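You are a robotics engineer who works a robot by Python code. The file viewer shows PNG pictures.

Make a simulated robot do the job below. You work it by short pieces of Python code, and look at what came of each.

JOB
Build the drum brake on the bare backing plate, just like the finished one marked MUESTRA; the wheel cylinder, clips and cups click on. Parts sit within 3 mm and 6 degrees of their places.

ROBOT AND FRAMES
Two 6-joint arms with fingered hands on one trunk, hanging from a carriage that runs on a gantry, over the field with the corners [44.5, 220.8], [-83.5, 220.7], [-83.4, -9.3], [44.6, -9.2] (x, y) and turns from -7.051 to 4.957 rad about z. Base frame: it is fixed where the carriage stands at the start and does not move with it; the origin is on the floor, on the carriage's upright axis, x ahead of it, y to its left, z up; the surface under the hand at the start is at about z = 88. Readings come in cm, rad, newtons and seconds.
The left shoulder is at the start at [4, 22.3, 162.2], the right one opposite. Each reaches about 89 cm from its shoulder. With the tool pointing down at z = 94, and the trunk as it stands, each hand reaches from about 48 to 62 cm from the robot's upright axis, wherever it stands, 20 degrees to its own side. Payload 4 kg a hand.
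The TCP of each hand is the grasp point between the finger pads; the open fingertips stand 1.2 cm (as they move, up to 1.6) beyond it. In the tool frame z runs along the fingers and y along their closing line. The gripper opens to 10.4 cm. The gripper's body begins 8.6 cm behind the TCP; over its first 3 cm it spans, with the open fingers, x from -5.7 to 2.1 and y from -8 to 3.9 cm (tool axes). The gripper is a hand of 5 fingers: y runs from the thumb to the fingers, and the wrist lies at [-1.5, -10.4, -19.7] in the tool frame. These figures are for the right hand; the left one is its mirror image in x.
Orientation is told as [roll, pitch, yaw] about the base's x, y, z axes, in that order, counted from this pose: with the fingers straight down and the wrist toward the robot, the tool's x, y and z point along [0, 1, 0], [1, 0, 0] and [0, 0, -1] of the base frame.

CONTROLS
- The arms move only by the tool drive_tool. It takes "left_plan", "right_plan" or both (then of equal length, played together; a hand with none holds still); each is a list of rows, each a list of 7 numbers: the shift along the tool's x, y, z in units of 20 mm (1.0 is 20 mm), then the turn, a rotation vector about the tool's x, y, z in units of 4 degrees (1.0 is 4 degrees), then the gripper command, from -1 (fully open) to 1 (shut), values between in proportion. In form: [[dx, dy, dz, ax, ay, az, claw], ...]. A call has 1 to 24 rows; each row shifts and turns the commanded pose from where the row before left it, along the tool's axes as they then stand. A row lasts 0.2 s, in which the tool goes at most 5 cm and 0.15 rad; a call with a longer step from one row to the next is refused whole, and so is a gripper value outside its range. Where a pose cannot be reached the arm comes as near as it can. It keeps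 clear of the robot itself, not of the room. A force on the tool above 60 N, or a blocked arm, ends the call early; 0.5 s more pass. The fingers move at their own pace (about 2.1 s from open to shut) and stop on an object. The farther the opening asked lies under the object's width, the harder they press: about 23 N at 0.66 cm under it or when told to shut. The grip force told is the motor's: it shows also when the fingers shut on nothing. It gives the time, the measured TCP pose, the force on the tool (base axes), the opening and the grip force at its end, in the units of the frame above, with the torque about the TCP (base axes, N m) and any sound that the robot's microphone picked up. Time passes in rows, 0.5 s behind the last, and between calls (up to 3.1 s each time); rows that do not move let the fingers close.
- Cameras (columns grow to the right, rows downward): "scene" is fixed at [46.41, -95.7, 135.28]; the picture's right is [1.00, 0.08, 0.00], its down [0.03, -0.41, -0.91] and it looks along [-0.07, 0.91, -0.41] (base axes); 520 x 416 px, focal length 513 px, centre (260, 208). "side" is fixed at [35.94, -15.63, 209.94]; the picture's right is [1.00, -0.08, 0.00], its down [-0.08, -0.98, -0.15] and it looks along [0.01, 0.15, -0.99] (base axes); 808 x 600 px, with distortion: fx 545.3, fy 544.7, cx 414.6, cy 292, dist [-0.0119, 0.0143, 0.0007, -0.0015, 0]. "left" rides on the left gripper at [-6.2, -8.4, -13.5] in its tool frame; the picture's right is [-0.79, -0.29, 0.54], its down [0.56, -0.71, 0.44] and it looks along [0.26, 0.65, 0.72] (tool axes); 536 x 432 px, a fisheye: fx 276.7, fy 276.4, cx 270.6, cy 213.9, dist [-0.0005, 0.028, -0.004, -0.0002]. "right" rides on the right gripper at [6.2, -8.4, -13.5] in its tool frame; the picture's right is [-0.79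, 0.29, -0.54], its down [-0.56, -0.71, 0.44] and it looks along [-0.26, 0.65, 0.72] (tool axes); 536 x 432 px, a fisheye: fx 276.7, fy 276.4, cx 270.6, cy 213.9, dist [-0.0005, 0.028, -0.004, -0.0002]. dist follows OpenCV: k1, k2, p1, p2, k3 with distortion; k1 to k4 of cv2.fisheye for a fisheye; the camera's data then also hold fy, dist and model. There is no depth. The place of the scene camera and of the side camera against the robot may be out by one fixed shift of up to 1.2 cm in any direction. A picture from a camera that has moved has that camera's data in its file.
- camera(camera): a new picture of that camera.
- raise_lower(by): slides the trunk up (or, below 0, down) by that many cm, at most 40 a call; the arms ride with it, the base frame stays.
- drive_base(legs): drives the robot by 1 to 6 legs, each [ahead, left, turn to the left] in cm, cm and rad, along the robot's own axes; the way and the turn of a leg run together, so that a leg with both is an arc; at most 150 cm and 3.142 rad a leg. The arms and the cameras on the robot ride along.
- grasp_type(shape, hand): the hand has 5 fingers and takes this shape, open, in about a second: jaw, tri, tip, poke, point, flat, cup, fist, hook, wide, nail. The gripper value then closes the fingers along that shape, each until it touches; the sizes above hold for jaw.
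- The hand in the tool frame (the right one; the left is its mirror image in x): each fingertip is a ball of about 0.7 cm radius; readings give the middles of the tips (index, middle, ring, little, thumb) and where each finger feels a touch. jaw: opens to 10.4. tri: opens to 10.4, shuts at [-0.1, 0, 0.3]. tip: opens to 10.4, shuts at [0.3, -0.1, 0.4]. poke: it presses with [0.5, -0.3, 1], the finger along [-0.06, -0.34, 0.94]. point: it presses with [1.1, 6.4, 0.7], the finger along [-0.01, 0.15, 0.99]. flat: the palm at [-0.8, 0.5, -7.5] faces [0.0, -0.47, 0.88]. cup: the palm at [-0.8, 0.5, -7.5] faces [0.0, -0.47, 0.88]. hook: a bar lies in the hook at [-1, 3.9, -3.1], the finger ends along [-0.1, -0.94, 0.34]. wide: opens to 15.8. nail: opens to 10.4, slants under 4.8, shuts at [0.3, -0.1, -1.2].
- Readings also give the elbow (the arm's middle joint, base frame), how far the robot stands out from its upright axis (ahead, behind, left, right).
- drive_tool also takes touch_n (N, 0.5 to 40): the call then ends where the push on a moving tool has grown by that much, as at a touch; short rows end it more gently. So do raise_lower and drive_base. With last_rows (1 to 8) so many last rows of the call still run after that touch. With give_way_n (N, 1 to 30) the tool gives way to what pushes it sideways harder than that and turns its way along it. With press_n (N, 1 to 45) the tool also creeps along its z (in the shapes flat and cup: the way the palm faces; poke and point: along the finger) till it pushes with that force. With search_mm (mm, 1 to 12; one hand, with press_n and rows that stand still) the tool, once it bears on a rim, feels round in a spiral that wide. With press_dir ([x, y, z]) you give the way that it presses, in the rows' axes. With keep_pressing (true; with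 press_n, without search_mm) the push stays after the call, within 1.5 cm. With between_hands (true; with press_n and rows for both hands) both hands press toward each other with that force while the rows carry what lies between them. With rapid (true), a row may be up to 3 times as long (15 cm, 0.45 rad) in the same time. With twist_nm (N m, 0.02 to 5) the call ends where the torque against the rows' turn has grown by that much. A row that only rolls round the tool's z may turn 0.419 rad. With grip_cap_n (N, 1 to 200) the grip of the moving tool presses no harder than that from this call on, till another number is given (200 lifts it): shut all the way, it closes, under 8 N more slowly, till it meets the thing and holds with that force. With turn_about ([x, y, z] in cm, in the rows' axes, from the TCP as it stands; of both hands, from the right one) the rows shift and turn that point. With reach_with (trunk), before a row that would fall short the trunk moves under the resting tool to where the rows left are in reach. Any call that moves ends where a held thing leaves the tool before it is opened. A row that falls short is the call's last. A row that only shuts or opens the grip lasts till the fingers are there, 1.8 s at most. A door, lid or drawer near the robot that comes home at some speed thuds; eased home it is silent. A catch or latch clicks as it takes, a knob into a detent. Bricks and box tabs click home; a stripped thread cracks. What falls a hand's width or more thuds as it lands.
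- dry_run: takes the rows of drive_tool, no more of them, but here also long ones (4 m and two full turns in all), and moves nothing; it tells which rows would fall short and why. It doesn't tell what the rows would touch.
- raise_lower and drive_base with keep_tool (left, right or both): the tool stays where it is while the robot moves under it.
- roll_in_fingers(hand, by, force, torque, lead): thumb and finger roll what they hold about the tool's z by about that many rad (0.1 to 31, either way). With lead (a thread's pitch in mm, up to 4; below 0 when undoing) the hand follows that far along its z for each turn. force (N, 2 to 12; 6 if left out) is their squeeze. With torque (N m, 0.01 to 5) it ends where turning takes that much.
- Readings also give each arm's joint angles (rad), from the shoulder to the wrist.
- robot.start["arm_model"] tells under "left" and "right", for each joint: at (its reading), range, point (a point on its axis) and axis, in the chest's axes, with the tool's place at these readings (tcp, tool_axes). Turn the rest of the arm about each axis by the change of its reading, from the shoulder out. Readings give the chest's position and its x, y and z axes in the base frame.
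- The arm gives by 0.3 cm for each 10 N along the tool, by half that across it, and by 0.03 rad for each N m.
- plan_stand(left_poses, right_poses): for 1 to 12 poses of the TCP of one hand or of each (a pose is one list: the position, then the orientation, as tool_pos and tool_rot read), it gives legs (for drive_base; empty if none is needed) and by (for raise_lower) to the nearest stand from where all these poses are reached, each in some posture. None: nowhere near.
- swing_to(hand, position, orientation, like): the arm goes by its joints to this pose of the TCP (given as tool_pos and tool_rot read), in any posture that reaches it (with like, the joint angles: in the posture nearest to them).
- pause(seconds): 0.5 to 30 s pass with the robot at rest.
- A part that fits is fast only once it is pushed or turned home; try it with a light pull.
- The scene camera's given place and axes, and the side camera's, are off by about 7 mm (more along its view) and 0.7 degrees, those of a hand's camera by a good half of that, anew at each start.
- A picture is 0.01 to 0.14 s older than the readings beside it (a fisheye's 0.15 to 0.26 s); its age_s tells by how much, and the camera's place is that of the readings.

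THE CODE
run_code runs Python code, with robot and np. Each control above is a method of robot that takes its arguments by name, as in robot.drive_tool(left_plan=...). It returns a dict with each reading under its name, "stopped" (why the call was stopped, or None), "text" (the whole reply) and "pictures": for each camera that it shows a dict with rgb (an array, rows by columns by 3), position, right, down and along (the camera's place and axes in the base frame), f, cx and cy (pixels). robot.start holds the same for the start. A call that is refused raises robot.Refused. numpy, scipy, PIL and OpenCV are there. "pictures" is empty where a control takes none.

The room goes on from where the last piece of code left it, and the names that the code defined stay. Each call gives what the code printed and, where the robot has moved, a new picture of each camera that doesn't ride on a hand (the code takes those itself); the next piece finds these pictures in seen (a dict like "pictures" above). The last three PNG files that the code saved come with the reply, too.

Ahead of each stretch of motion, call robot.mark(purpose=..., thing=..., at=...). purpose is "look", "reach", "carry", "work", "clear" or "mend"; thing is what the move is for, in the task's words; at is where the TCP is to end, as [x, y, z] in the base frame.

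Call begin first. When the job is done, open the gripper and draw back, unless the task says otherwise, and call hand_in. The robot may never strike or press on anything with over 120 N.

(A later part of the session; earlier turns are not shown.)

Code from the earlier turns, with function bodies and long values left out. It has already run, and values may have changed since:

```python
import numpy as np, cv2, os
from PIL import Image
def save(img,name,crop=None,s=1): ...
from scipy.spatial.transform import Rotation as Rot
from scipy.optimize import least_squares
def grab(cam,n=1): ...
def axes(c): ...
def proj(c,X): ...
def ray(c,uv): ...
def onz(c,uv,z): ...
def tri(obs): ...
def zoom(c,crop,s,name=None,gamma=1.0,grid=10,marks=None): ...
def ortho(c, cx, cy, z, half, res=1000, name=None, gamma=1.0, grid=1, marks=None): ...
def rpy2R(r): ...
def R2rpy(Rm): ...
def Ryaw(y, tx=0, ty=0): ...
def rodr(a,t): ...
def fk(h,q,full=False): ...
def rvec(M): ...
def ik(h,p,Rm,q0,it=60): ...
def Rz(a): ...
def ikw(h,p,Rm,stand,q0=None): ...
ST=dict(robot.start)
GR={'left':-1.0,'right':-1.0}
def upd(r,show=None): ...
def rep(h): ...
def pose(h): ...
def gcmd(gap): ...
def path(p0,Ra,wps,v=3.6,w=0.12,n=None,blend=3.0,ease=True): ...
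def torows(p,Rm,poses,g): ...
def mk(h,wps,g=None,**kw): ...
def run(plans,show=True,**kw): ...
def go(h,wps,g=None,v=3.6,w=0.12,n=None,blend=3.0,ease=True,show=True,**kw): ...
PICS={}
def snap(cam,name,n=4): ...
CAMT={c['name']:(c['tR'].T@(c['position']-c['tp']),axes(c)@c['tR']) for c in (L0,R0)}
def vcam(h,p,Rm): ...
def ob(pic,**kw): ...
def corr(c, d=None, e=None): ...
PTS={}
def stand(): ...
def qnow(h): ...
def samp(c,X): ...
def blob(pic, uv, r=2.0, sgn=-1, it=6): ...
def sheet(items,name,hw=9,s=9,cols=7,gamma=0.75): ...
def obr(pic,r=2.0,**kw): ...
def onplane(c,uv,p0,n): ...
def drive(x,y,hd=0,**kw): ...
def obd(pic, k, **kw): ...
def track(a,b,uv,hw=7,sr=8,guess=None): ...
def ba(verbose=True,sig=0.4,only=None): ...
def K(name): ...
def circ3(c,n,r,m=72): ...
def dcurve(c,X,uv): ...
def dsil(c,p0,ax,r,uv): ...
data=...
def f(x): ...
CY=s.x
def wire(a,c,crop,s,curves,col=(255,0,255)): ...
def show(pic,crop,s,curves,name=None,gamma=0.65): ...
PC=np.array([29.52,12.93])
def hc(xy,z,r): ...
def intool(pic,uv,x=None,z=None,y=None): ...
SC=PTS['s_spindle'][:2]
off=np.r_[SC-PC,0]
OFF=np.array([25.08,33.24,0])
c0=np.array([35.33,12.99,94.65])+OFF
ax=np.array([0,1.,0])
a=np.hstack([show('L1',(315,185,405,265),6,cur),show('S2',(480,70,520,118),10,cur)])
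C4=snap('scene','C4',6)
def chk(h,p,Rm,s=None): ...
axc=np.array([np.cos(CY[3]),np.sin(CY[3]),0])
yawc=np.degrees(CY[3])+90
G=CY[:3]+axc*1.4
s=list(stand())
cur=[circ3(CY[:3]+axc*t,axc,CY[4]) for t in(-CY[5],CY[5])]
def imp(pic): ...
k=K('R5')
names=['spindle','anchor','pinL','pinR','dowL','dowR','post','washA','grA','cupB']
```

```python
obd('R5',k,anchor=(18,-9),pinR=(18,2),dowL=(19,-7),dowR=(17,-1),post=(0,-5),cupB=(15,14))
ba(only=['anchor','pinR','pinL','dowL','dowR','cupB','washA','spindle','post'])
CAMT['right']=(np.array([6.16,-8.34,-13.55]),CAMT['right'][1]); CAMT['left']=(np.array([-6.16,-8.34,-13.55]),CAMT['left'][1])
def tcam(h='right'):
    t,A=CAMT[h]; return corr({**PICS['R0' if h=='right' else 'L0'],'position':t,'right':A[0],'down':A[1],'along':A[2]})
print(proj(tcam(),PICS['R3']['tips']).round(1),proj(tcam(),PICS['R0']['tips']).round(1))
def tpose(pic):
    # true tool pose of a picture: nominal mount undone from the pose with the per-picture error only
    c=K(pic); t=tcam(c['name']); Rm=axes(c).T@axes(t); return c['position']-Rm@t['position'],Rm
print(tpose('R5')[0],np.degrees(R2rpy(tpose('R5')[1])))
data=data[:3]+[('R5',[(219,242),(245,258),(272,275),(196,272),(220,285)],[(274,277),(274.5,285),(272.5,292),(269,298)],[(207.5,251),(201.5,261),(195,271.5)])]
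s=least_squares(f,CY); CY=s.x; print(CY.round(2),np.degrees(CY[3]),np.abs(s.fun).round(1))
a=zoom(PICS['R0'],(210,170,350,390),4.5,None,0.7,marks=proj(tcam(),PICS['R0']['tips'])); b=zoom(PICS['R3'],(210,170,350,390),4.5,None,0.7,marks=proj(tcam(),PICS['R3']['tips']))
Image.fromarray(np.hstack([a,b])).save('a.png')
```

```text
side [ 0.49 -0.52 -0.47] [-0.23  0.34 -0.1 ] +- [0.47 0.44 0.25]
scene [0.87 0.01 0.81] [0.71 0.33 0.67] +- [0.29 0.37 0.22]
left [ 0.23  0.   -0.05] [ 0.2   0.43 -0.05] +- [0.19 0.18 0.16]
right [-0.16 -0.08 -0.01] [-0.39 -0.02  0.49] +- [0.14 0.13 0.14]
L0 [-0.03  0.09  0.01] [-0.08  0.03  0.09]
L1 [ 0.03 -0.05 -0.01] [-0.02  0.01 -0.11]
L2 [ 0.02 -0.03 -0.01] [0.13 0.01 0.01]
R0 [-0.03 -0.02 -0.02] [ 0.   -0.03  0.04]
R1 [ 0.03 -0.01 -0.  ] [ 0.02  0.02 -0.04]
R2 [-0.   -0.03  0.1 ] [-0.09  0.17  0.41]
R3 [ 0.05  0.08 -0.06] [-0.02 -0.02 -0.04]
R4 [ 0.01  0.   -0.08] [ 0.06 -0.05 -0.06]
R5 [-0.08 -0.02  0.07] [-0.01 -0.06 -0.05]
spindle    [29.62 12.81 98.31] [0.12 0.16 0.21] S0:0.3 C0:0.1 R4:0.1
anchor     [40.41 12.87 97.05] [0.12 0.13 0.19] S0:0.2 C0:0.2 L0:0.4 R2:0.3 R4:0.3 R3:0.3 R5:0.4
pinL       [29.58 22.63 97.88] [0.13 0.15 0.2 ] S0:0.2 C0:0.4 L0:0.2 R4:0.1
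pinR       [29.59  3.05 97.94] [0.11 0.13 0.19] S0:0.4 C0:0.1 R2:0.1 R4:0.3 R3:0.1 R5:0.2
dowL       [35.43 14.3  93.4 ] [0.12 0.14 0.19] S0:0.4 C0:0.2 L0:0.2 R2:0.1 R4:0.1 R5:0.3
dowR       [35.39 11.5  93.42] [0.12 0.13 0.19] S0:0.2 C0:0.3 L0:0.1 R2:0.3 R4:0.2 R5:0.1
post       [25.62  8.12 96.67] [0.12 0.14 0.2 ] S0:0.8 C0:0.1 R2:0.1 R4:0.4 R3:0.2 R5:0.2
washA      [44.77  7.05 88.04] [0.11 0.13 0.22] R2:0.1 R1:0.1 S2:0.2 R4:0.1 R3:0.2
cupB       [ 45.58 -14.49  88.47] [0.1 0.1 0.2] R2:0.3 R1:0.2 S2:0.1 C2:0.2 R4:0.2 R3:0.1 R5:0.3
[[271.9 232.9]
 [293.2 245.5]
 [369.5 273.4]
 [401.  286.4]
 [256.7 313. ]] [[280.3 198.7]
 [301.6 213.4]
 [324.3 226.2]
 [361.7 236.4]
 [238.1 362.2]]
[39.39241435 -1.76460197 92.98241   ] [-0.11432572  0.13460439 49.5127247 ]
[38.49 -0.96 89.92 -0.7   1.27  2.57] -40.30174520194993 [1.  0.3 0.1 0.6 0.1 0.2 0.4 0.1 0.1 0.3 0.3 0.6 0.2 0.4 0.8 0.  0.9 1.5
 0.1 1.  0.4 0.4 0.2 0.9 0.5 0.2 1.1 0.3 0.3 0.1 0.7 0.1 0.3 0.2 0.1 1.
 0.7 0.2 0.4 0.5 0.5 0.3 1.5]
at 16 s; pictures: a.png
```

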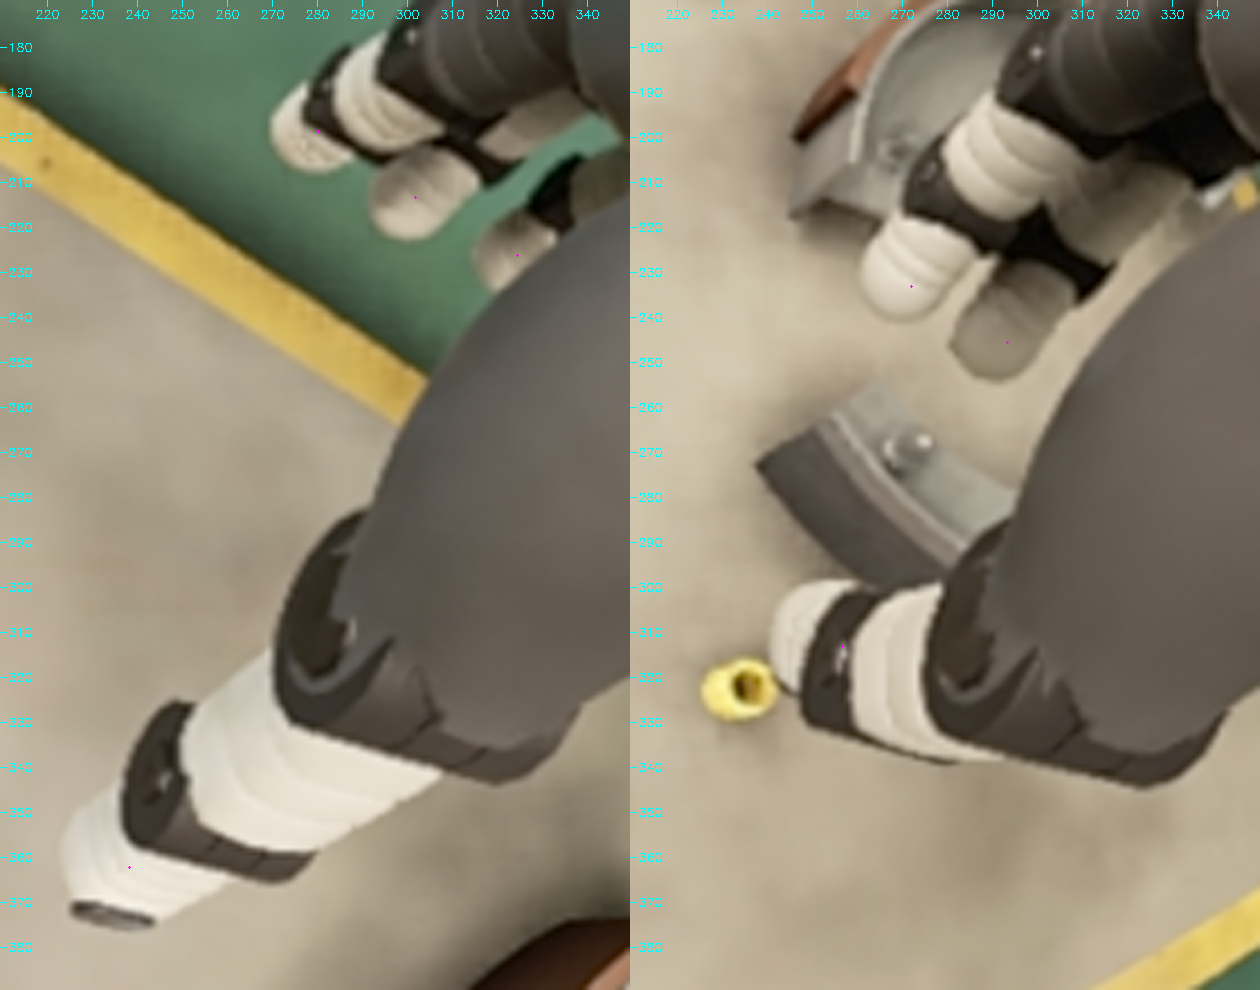

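```python
EST={'right':tpose('R5'),'left':pose('left')}
def mk(h,wps,g=None,**kw):
    p,Rm=EST[h]; return torows(p,Rm,path(p,Rm,wps,**kw),GR[h] if g is None else g)
def after(p,Rm,rows):
    for r in rows:
        p=p+Rm@np.array(r[:3])*2; Rm=Rm@Rot.from_rotvec(np.radians(np.array(r[3:6])*4)).as_matrix()
    return p,Rm
def sounds(r):
    for l in r['text'].split('\n'):
        if not any(l.startswith(x) for x in('time_s','left_','right_tool','right_wrist_force','right_ft','right_finger_gap','right_grasp','right_shape','right_fingertips','right_joint','right_elbow','trunk','robot x','stands','chest')): print('  >',l)
def run(plans,show=True,**kw):
    n=max(len(v) for v in plans.values())
    plans={h:v+[[0,0,0,0,0,0,v[-1][6]]]*(n-len(v)) for h,v in plans.items()}
    for i in range(0,n,24):
        r=upd(robot.drive_tool(**{h+'_plan':v[i:i+24] for h,v in plans.items()},**kw)); sounds(r)
        if r.get('stopped'): break
    for h,v in plans.items():
        GR[h]=v[-1][6]; e=after(*EST[h],v); m=pose(h)
        dev=np.r_[m[0]-e[0],np.degrees(rvec(m[1]@e[1].T))]
        EST[h]=m if (r.get('stopped') or 'press_n' in kw or 'give_way_n' in kw) else e
        if show: rep(h); print('   read - aim',dev.round(2),'T',ST[h+'_ft_torque'])
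    return r
def grip(h,gap,n=1,**kw): return run({h:[[0,0,0,0,0,0,gcmd(gap)]]*n},**kw)
axc=np.array([np.cos(CY[3]),np.sin(CY[3]),0]); yawc=np.degrees(CY[3])+90
G=CY[:3]+axc*1.4; G[2]=90.2
robot.mark(purpose='reach',thing='wheel cylinder',at=G.round(1).tolist())
go('right',[(G,Ryaw(yawc))],v=1.2,touch_n=6)
r=grip('right',1.5); print(ST['right_fingertips'])
d=snap('right','R6',8); C6=snap('scene','C6',4)
cur=[circ3(CY[:3]+axc*t,axc,CY[4]) for t in(-CY[5],CY[5])]
show('R6',(150,170,370,370),5,cur,'a.png'); show('C6',(215,160,315,250),10,cur,'b.png'); print(imp('R6')[0])
```

```text
> right joints allow a turn about the tool's z of: [2.793, -0.349]
right t 17.5 pos [39.63, -1.9, 89.99] rpy [ 0.2 -0.4 49.5] F [-0.7, 0.6, 0.1] gap 4.0 grip 0.1 q [ 0.25  0.32  0.    0.98  1.   -1.02 -1.34]
   read - aim [ 0.07 -0.03 -0.21  0.45 -0.09 -0.19] T [0.01, 0.01, -0.01]
  > right_mean force: [-0.12, 0.0, 0.14]
  > right_touch: [[0.71, 1.17, 0.15], [-1.0, 1.18, 0.1], -, -, [-0.04, -1.32, 0.26]]
  > right joints allow a turn about the tool's z of: [2.793, -0.349]
right t 19.7 pos [39.62, -1.91, 89.97] rpy [ 0.3 -0.3 49.7] F [0.3, -0.1, 0.2] gap 1.92 grip 15.7 q [ 0.25  0.32  0.    0.98  1.   -1.02 -1.34]
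   read - aim [ 0.06 -0.04 -0.23  0.4   0.03 -0.02] T [0.0, 0.01, 0.03]
[[0.72, 1.58, 0.34], [-1.03, 1.61, 0.23], [-2.68, -0.58, -6.64], [-4.37, -0.75, -6.98], [-0.03, -1.77, 0.17]]
[39.50786712 -2.16323327 90.04030826]
at 20 s; pictures: scene, side, a.png, b.png
```

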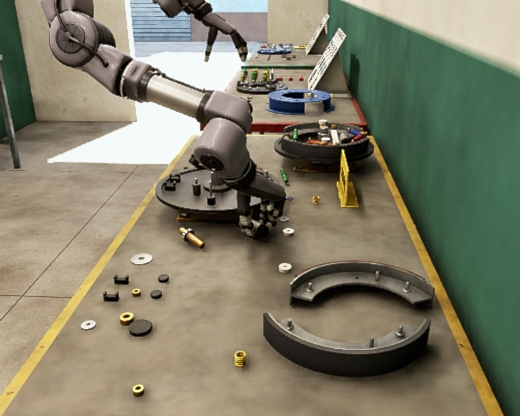

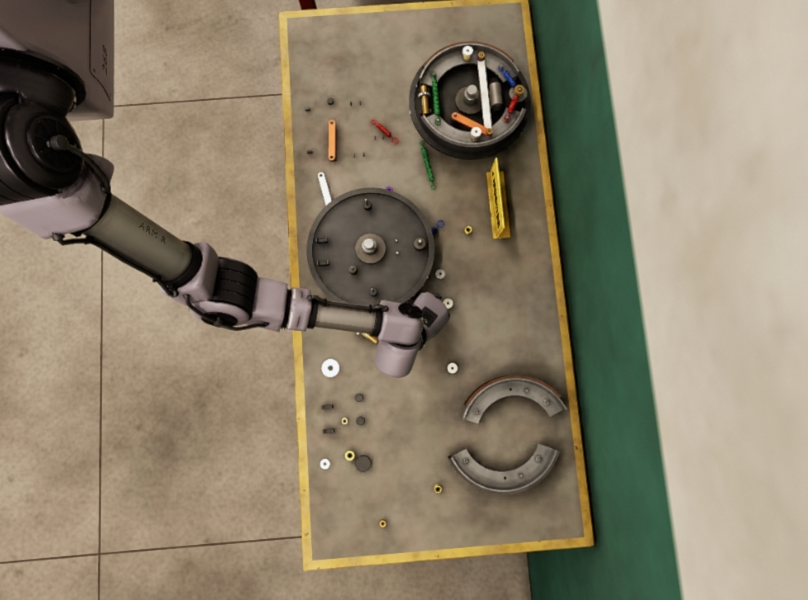

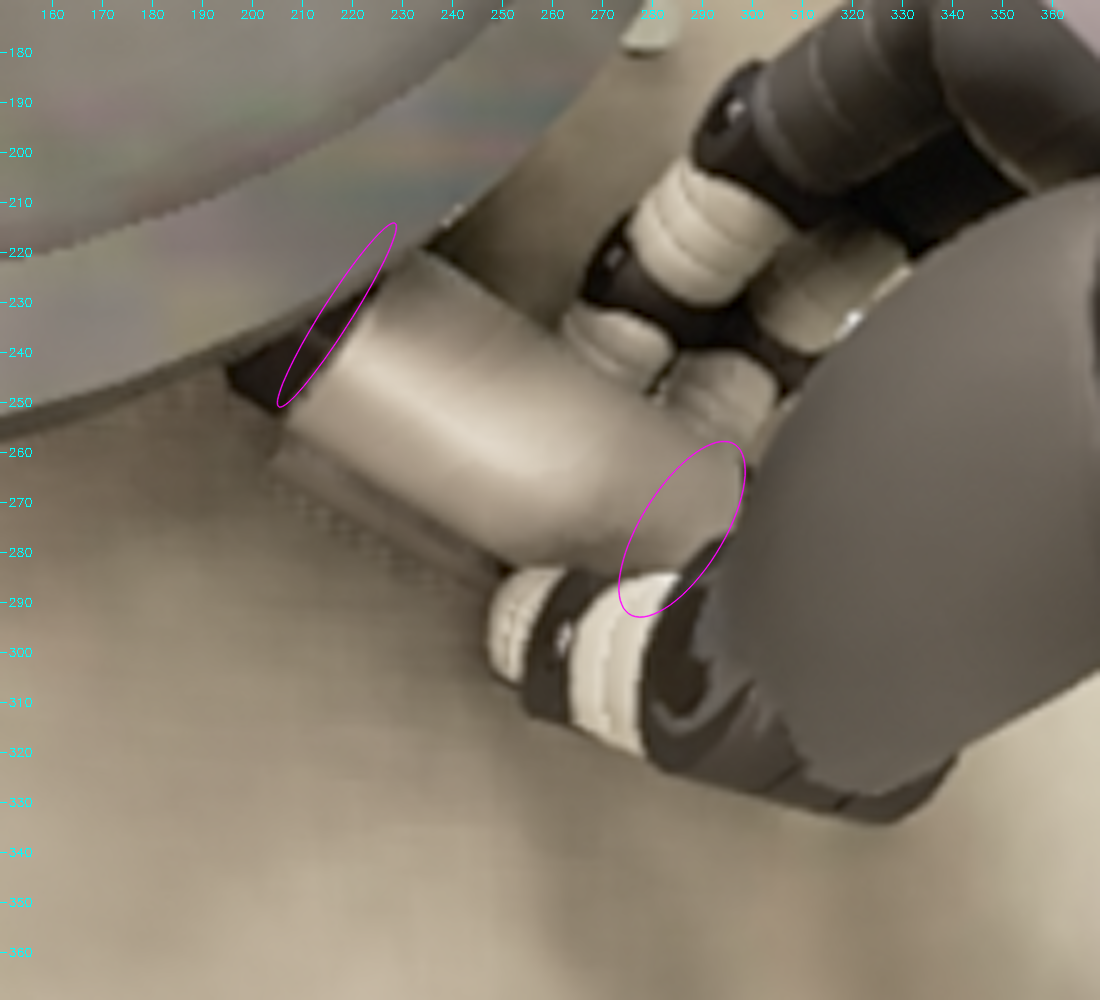

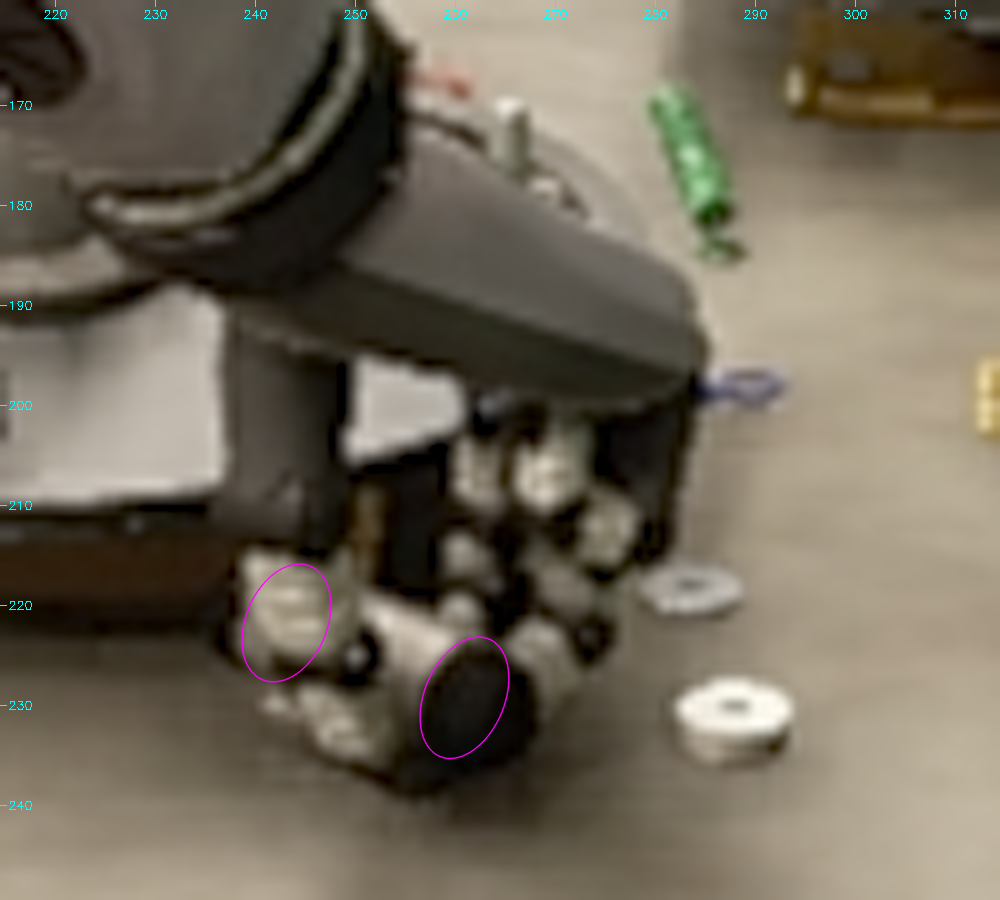

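```python
p,Rm=EST['right']
T=np.array([35.41,12.9-1.35,99.2])
robot.mark(purpose='carry',thing='wheel cylinder',at=[35.4,11.5,95.0])
a=p+[0,0,0.5]; b=a+axc*2.6+[0,0,0.2]
go('right',[(a,Rm),(b,Rm),(b+[0,0,7.5],Ryaw(42)),((37,6,101),Ryaw(12)),(T,Ryaw(0))],g=gcmd(1.0),v=2.4,blend=1.2)
print(ST['right_fingertips'])
d=snap('right','R7',8); C7=snap('scene','C7',6); S7=snap('side','S7',4)
k=K('R7'); names=['spindle','anchor','pinL','pinR','dowL','dowR','post','washA','grA','cupA','purple','blueBig']
sheet([('R7',n,proj(k,PTS[n])[0]) for n in names],'a.png',hw=11,s=9,cols=6)
zoom(k,(0,0,536,432),2,'b.png',0.7,grid=50); zoom(C7,(190,125,290,205),10,'c.png',0.6)
```

```text
> right_touch: [[0.68, 1.25, 0.22], [-0.9, 1.15, 0.17], -, -, [0.07, -1.35, 0.22]]
  > right joints allow a turn about the tool's z of: [0.0, -2.443]
right t 22.7 pos [35.47, 11.39, 99.2] rpy [ 0.1  0.  -0.1] F [0.3, 0.5, -1.6] gap 1.81 grip 23.0 q [-0.17 -0.17  0.    1.73 -0.14 -0.92 -0.03]
   read - aim [ 0.06 -0.16  0.    0.06 -0.   -0.06] T [-0.03, 0.01, -0.01]
[[0.72, 1.58, 0.34], [-1.0, 1.42, 0.43], [-2.68, -0.58, -6.64], [-4.37, -0.75, -6.98], [-0.03, -1.77, 0.17]]
at 23 s; pictures: scene, side, a.png, b.png, c.png
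```

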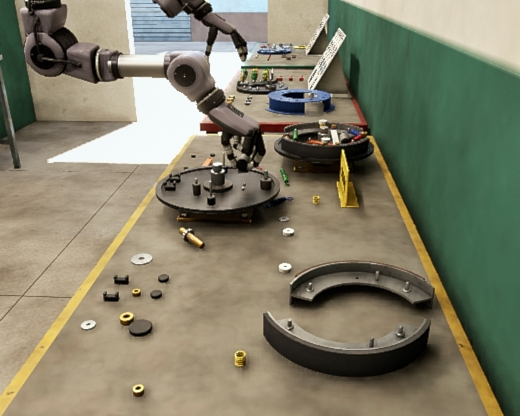

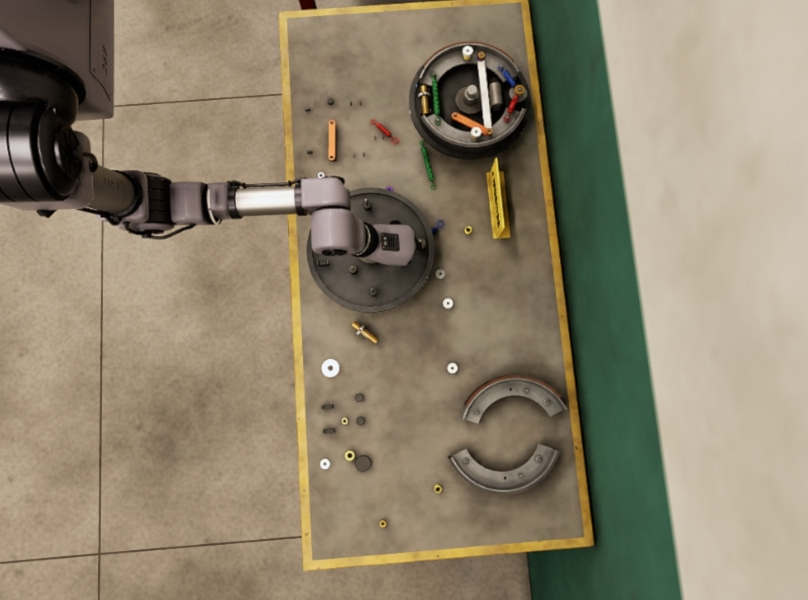

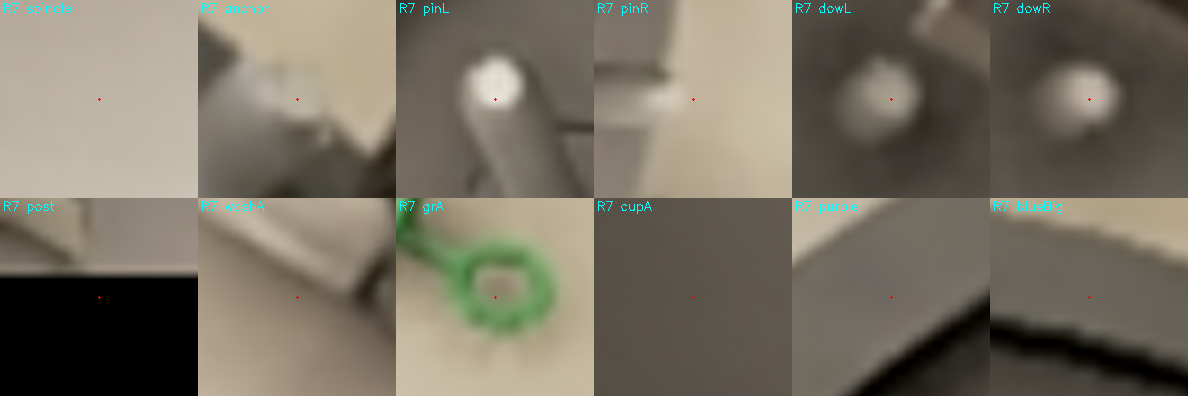

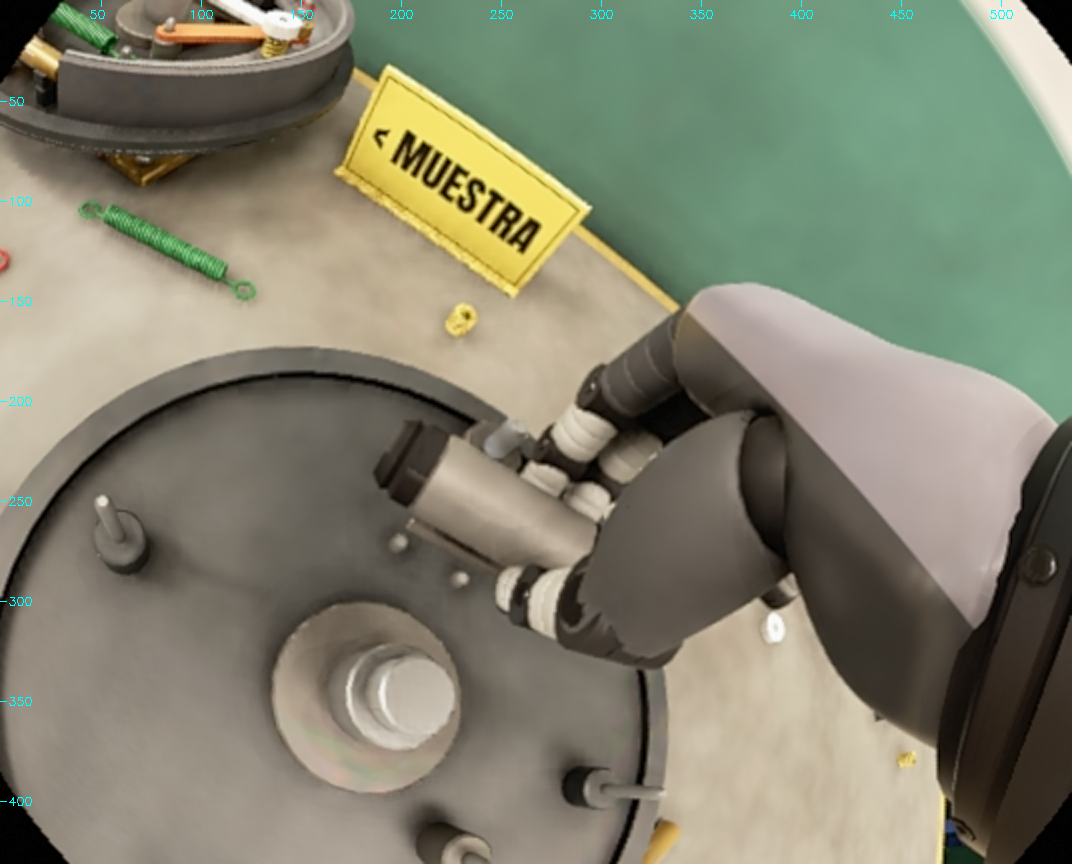

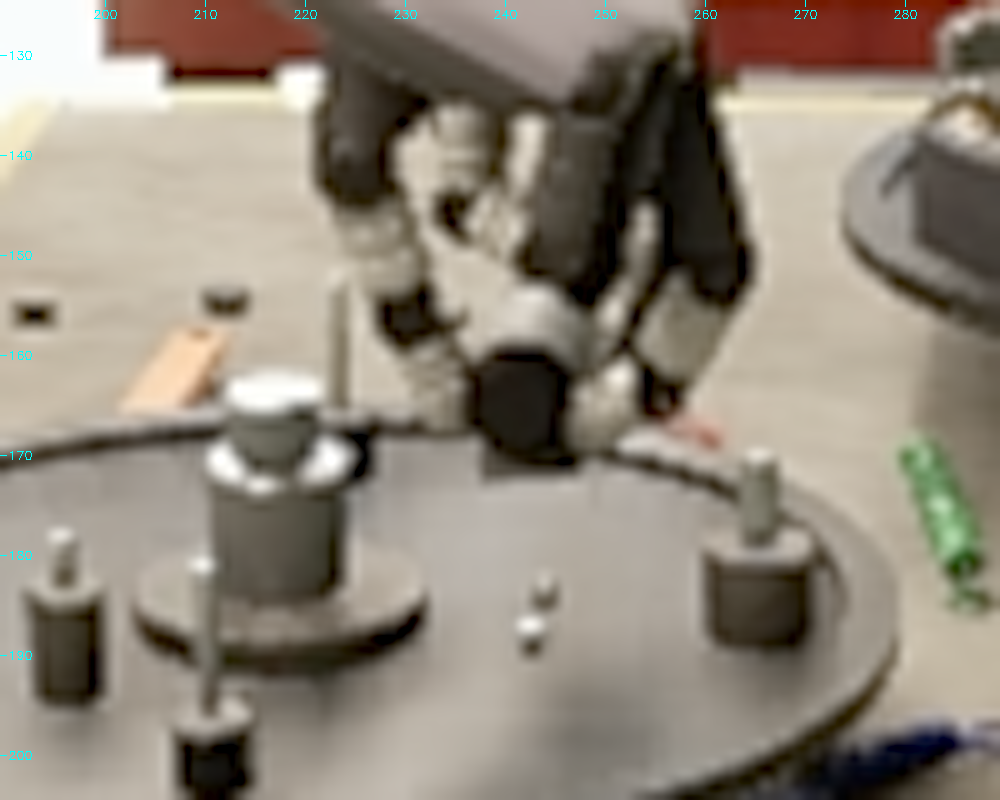

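```python
obd('R7',k,pinL=(0,-17),dowL=(1,-6),dowR=(0,-6),pinR=(-18,0),anchor=(4,-7),grA=(8,-9))
ob('R7',spindle=(207.3,346.3))
zoom(PICS['R7'],(175,195,315,305),8,'a.png',0.6)
sheet([('R7',n,proj(k,PTS[n])[0]) for n in('grB','cupB','yelB','redBig','s_cupR','s_post')]+[('R7','sp',(207.3,346.3))],'b.png',hw=26,s=5,cols=4)
ba(only=['anchor','pinR','pinL','dowL','dowR','cupB','washA','spindle','post'])
```

```text
side [ 0.45 -0.75 -0.47] [-0.33  0.38 -0.08] +- [0.46 0.41 0.24]
scene [ 0.78 -0.    0.82] [0.71 0.4  0.59] +- [0.28 0.35 0.22]
left [ 0.22 -0.01 -0.02] [ 0.24  0.44 -0.05] +- [0.17 0.17 0.15]
right [-0.17 -0.1  -0.  ] [-0.4   0.01  0.44] +- [0.14 0.12 0.14]
L0 [-0.04  0.1   0.01] [-0.08  0.02  0.1 ]
L1 [ 0.03 -0.05 -0.01] [-0.01  0.01 -0.12]
L2 [ 0.02 -0.03 -0.01] [0.13 0.01 0.01]
R0 [-0.04 -0.03 -0.02] [ 0.01 -0.03  0.05]
R1 [ 0.03 -0.02 -0.01] [ 0.03  0.02 -0.03]
R2 [-0.   -0.02  0.1 ] [-0.08  0.19  0.44]
R3 [ 0.05  0.08 -0.07] [-0.02 -0.01 -0.03]
R4 [ 0.01 -0.01 -0.09] [ 0.03 -0.03 -0.02]
R5 [-0.07 -0.02  0.07] [-0.   -0.03 -0.01]
R7 [0.01 0.03 0.01] [ 0.   -0.07 -0.14]
spindle    [29.64 12.96 98.17] [0.1  0.11 0.19] S0:0.5 C0:0.3 R4:0.1 R7:0.1
anchor     [40.44 12.88 97.07] [0.1  0.1  0.18] S0:0.1 C0:0.3 L0:0.4 R2:0.4 R4:0.3 R3:0.5 R5:0.4 R7:0.2
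pinL       [29.63 22.65 97.89] [0.11 0.12 0.19] S0:0.3 C0:0.4 L0:0.2 R4:0.0 R7:0.1
pinR       [29.61  3.13 97.87] [0.1  0.1  0.18] S0:0.3 C0:0.3 R2:0.3 R4:0.3 R3:0.1 R5:0.3 R7:0.3
dowL       [35.45 14.31 93.41] [0.1  0.11 0.19] S0:0.3 C0:0.3 L0:0.2 R2:0.1 R4:0.0 R5:0.3 R7:0.1
dowR       [35.43 11.51 93.43] [0.1  0.1  0.19] S0:0.2 C0:0.2 L0:0.1 R2:0.3 R4:0.1 R5:0.1 R7:0.1
post       [25.64  8.17 96.64] [0.11 0.13 0.19] S0:0.9 C0:0.0 R2:0.1 R4:0.4 R3:0.2 R5:0.2
washA      [44.8   7.06 88.04] [0.1  0.11 0.21] R2:0.1 R1:0.1 S2:0.2 R4:0.1 R3:0.2
cupB       [ 45.61 -14.48  88.48] [0.09 0.09 0.2 ] R2:0.3 R1:0.2 S2:0.1 C2:0.2 R4:0.2 R3:0.1 R5:0.3
at 23 s; pictures: a.png, b.png
```

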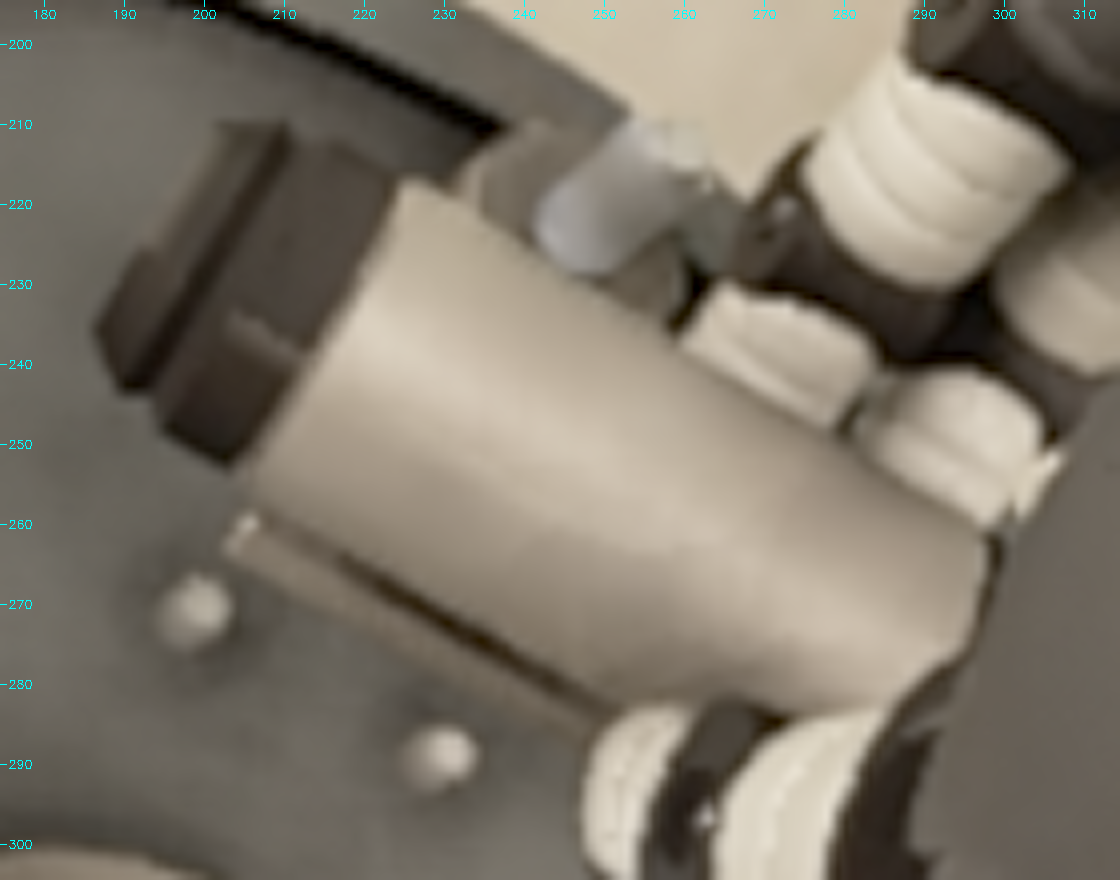

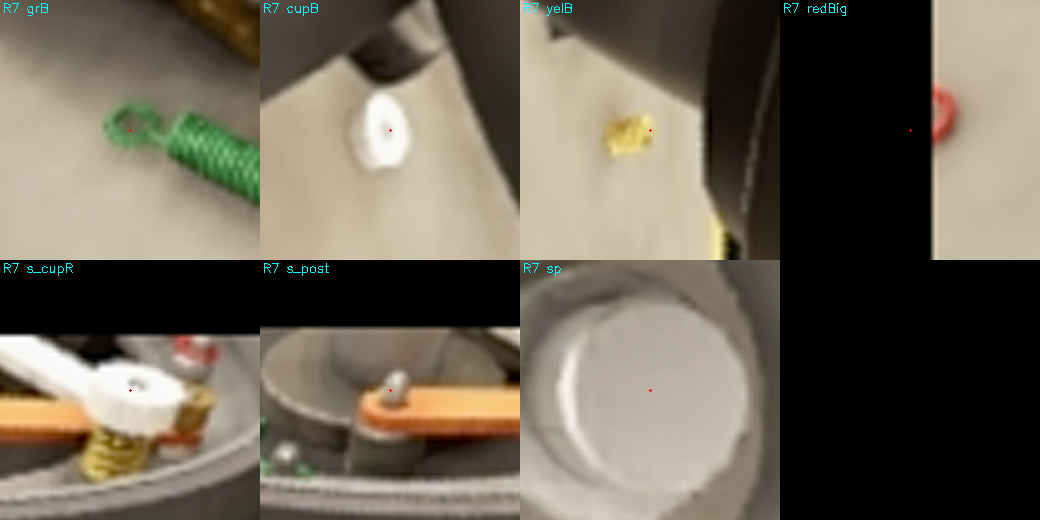

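```python
ob('R7',spindle=(209.5,347.5)); obd('R7',k,grB=(2,-9),cupB=(-5,2),s_cupR=(13,-11))
ba(False); print({n:PTS[n].round(2) for n in('dowL','dowR','anchor','spindle','pinL','pinR')})
tp7,tR7=tpose('R7'); print(tp7,np.degrees(R2rpy(tR7)))
def f(x):
    c0=x[:3]; ax=np.array([np.cos(x[3])*np.cos(x[4]),np.sin(x[3])*np.cos(x[4]),np.sin(x[4])]); k=K('R7'); r=[]
    r+=list(dsil(k,c0,ax,x[5],[(225,216.5),(243,226.5),(262,238.5),(280,249),(298,261),(206,257),(225,268.5),(247,281.5)]))
    r+=list(dcurve(k,circ3(c0+ax*x[6],ax,x[5]),[(224.5,218),(219,228),(213,238.5),(205,252)]))+list(dcurve(k,circ3(c0-ax*x[6],ax,x[5]),[(298.5,263),(297.5,270),(295,276)]))
    r+=list((proj(K('C7'),c0-ax*3.3)[0]-[241.4,164.8])*1.0)
    r+=[(x[5]-1.27)/.04,(x[6]-2.57)/.05,(x[2]-(tp7[2]-0.1))/.15,x[4]/.02]
    return np.array(r)
s=least_squares(f,[35.4,12.9,99.1,np.pi/2,0,1.27,2.57]); H=s.x; print(H.round(2),np.degrees(H[3:5]),s.fun.round(1))
ax=np.array([np.cos(H[3])*np.cos(H[4]),np.sin(H[3])*np.cos(H[4]),np.sin(H[4])]); cur=[circ3(H[:3]+ax*t,ax,H[5]) for t in(-H[6],H[6])]
a=np.hstack([show('R7',(175,195,315,305),5,cur),show('C7',(220,145,275,200),10,cur)]); Image.fromarray(a).save('a.png')
print('to dowels',(PTS['dowL']+PTS['dowR'])/2-H[:3])
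```

```text
{'dowL': array([35.45, 14.3 , 93.42]), 'dowR': array([35.42, 11.51, 93.43]), 'anchor': array([40.43, 12.88, 97.07]), 'spindle': array([29.62, 12.86, 98.26]), 'pinL': array([29.62, 22.65, 97.89]), 'pinR': array([29.61,  3.12, 97.87])}
[35.3493632 11.315447  99.1801835] [0.13558189 0.07614069 0.20461631]
[ 3.531e+01  1.302e+01  9.918e+01  1.600e+00 -1.000e-02  1.310e+00
  2.610e+00] [91.64970208 -0.72790464] [-0.6  0.4  0.2  0.6 -0.4 -0.4  0.2  0.9  0.3  0.6  0.6  0.6  0.8  0.2
  0.3 -0.3  0.   1.   0.7  0.7 -0.6]
to dowels [ 0.13035331 -0.11121013 -5.76091597]
at 23 s; pictures: a.png
```

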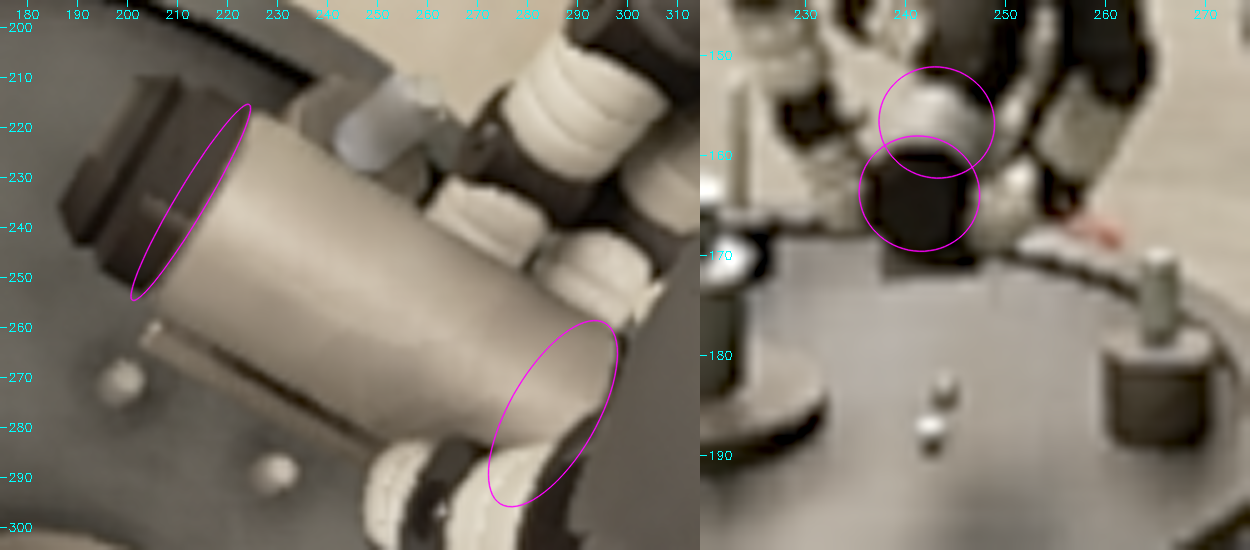

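```python
EST['right']=(tp7,tR7)
dw=(PTS['dowL']+PTS['dowR'])/2; Q=Rz(np.radians(-1.6))
Tp=np.r_[dw[:2],0]+[0,0.03,0]+Q@(tp7-H[:3]); TR=Q@tR7
robot.mark(purpose='carry',thing='wheel cylinder',at=[round(Tp[0],1),round(Tp[1],1),94.8])
go('right',[(np.r_[Tp[:2],96.2],TR)],v=1.5)
go('right',[(np.r_[Tp[:2],94.4],TR)],v=0.2,ease=False,touch_n=7)
d=snap('right','R8',4); C8=snap('scene','C8',4)
zoom(d,(150,150,340,340),5,'a.png',0.6); zoom(C8,(190,135,290,205),10,'b.png',0.6)
```

```text
> right_touch: [[0.71, 1.18, 0.22], [-1.09, 1.12, 0.2], -, -, [0.0, -1.23, 0.16]]
  > right joints allow a turn about the tool's z of: [0.175, -3.142]
right t 23.9 pos [35.61, 11.27, 96.15] rpy [ 0.1  0.1 -1.3] F [-0.6, -0.6, -1.3] gap 1.81 grip 23.3 q [-0.15 -0.15  0.    1.61 -0.16 -0.82  0.02]
   read - aim [ 0.18  0.04 -0.05 -0.02 -0.02  0.08] T [-0.06, -0.02, -0.03]
STOPPED: stopped in row 7 (right hand): the force on the tool changed by as much as was asked; the commanded pose now lies on the row's line, as far along as the tool got
  > right_touch: [[0.7, 1.16, -0.01], [-0.94, 0.97, 0.22], -, -, [0.01, -1.1, -0.07]]
  > right joints allow a turn about the tool's z of: [0.175, -3.142]
  > stopped in row 7 (right hand): the force on the tool changed by as much as was asked; the commanded pose now lies on the row's line, as far along as the tool got
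right t 25.8 pos [35.59, 11.25, 95.55] rpy [ 0.1  0.1 -1.4] F [0.4, -0.5, -1.9] gap 1.63 grip 23.0 q [-0.15 -0.15  0.    1.59 -0.16 -0.8   0.03]
   read - aim [ 0.16  0.02  1.15 -0.02 -0.02  0.02] T [-0.02, -0.02, -0.02]
at 26 s; pictures: scene, side, a.png, b.png
```

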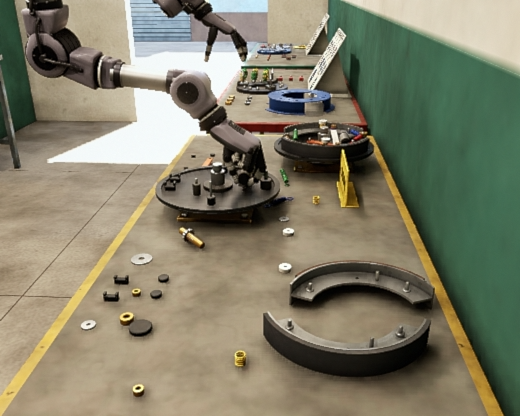

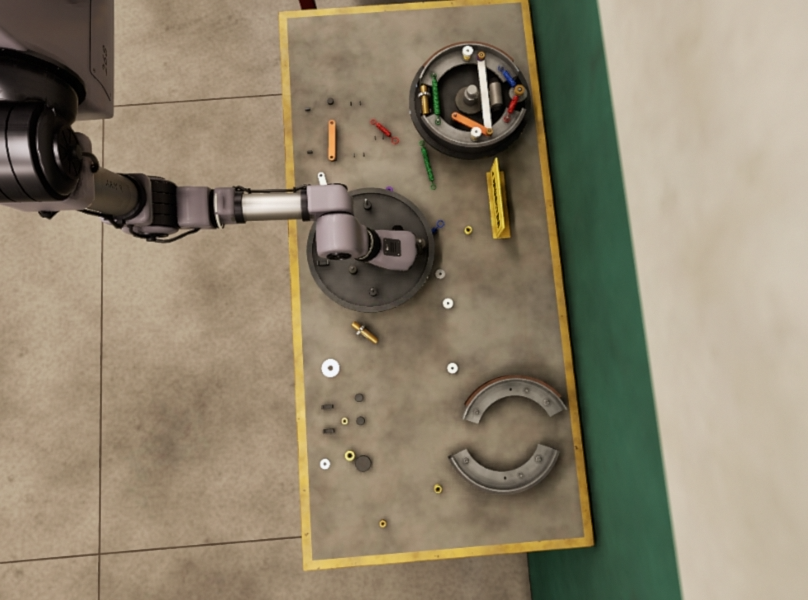

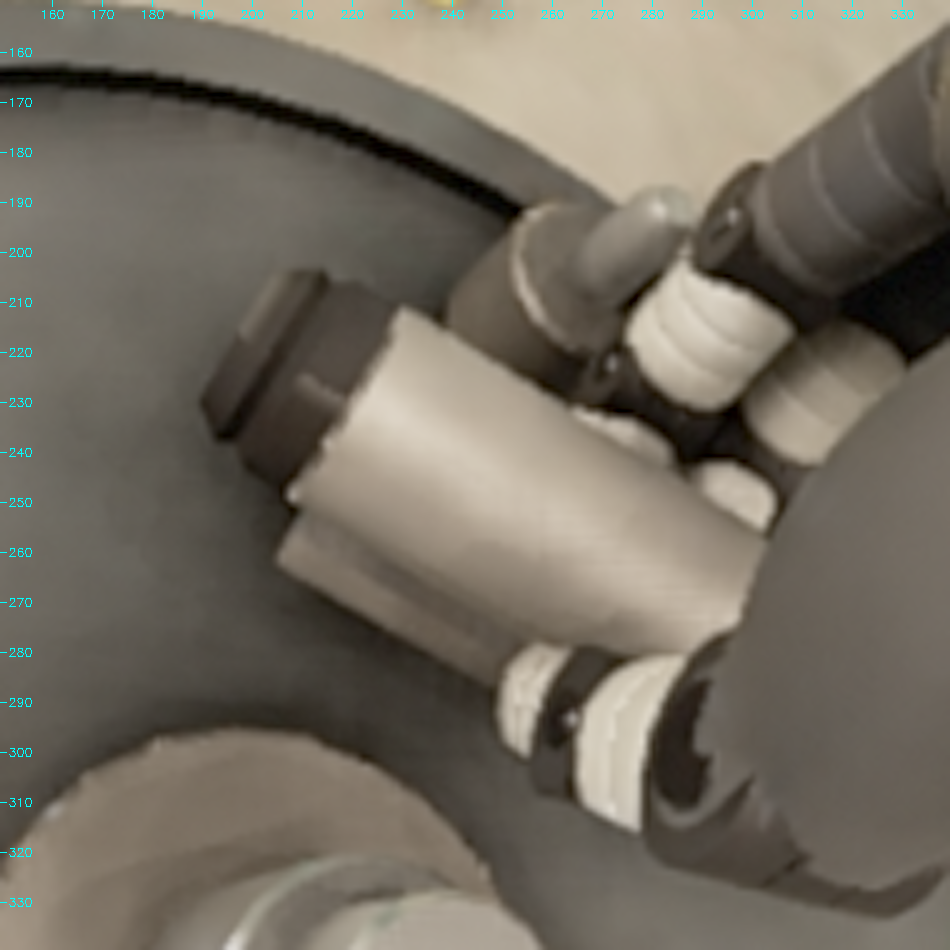

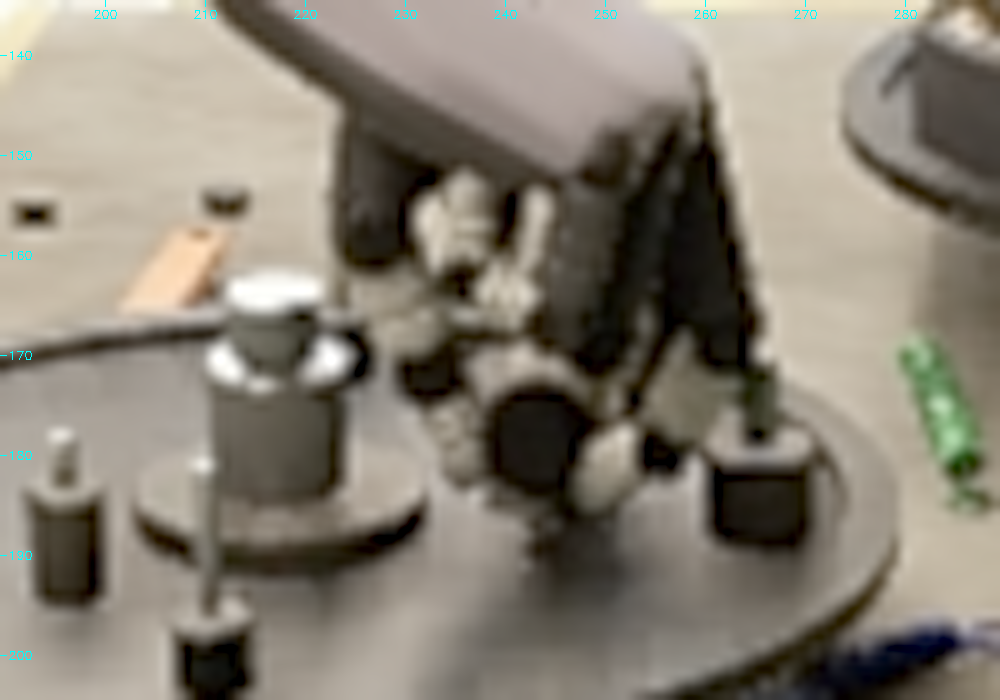

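```python
d=snap('right','R8',10); C8=snap('scene','C8',16)
k=K('R8'); names=['spindle','anchor','pinL','pinR','grA','grB','cupB']
sheet([('R8',n,proj(k,PTS[n])[0]) for n in names],'a.png',hw=11,s=9,cols=4)
a=np.hstack([zoom(C8,(228,163,258,198),18,None,0.45),zoom(PICS['C7'],(228,148,258,183),18,None,0.45)]); Image.fromarray(a).save('b.png')
zoom(d,(180,195,315,305),8,'c.png',0.6)
```

```text
at 26 s; pictures: a.png, b.png, c.png
```

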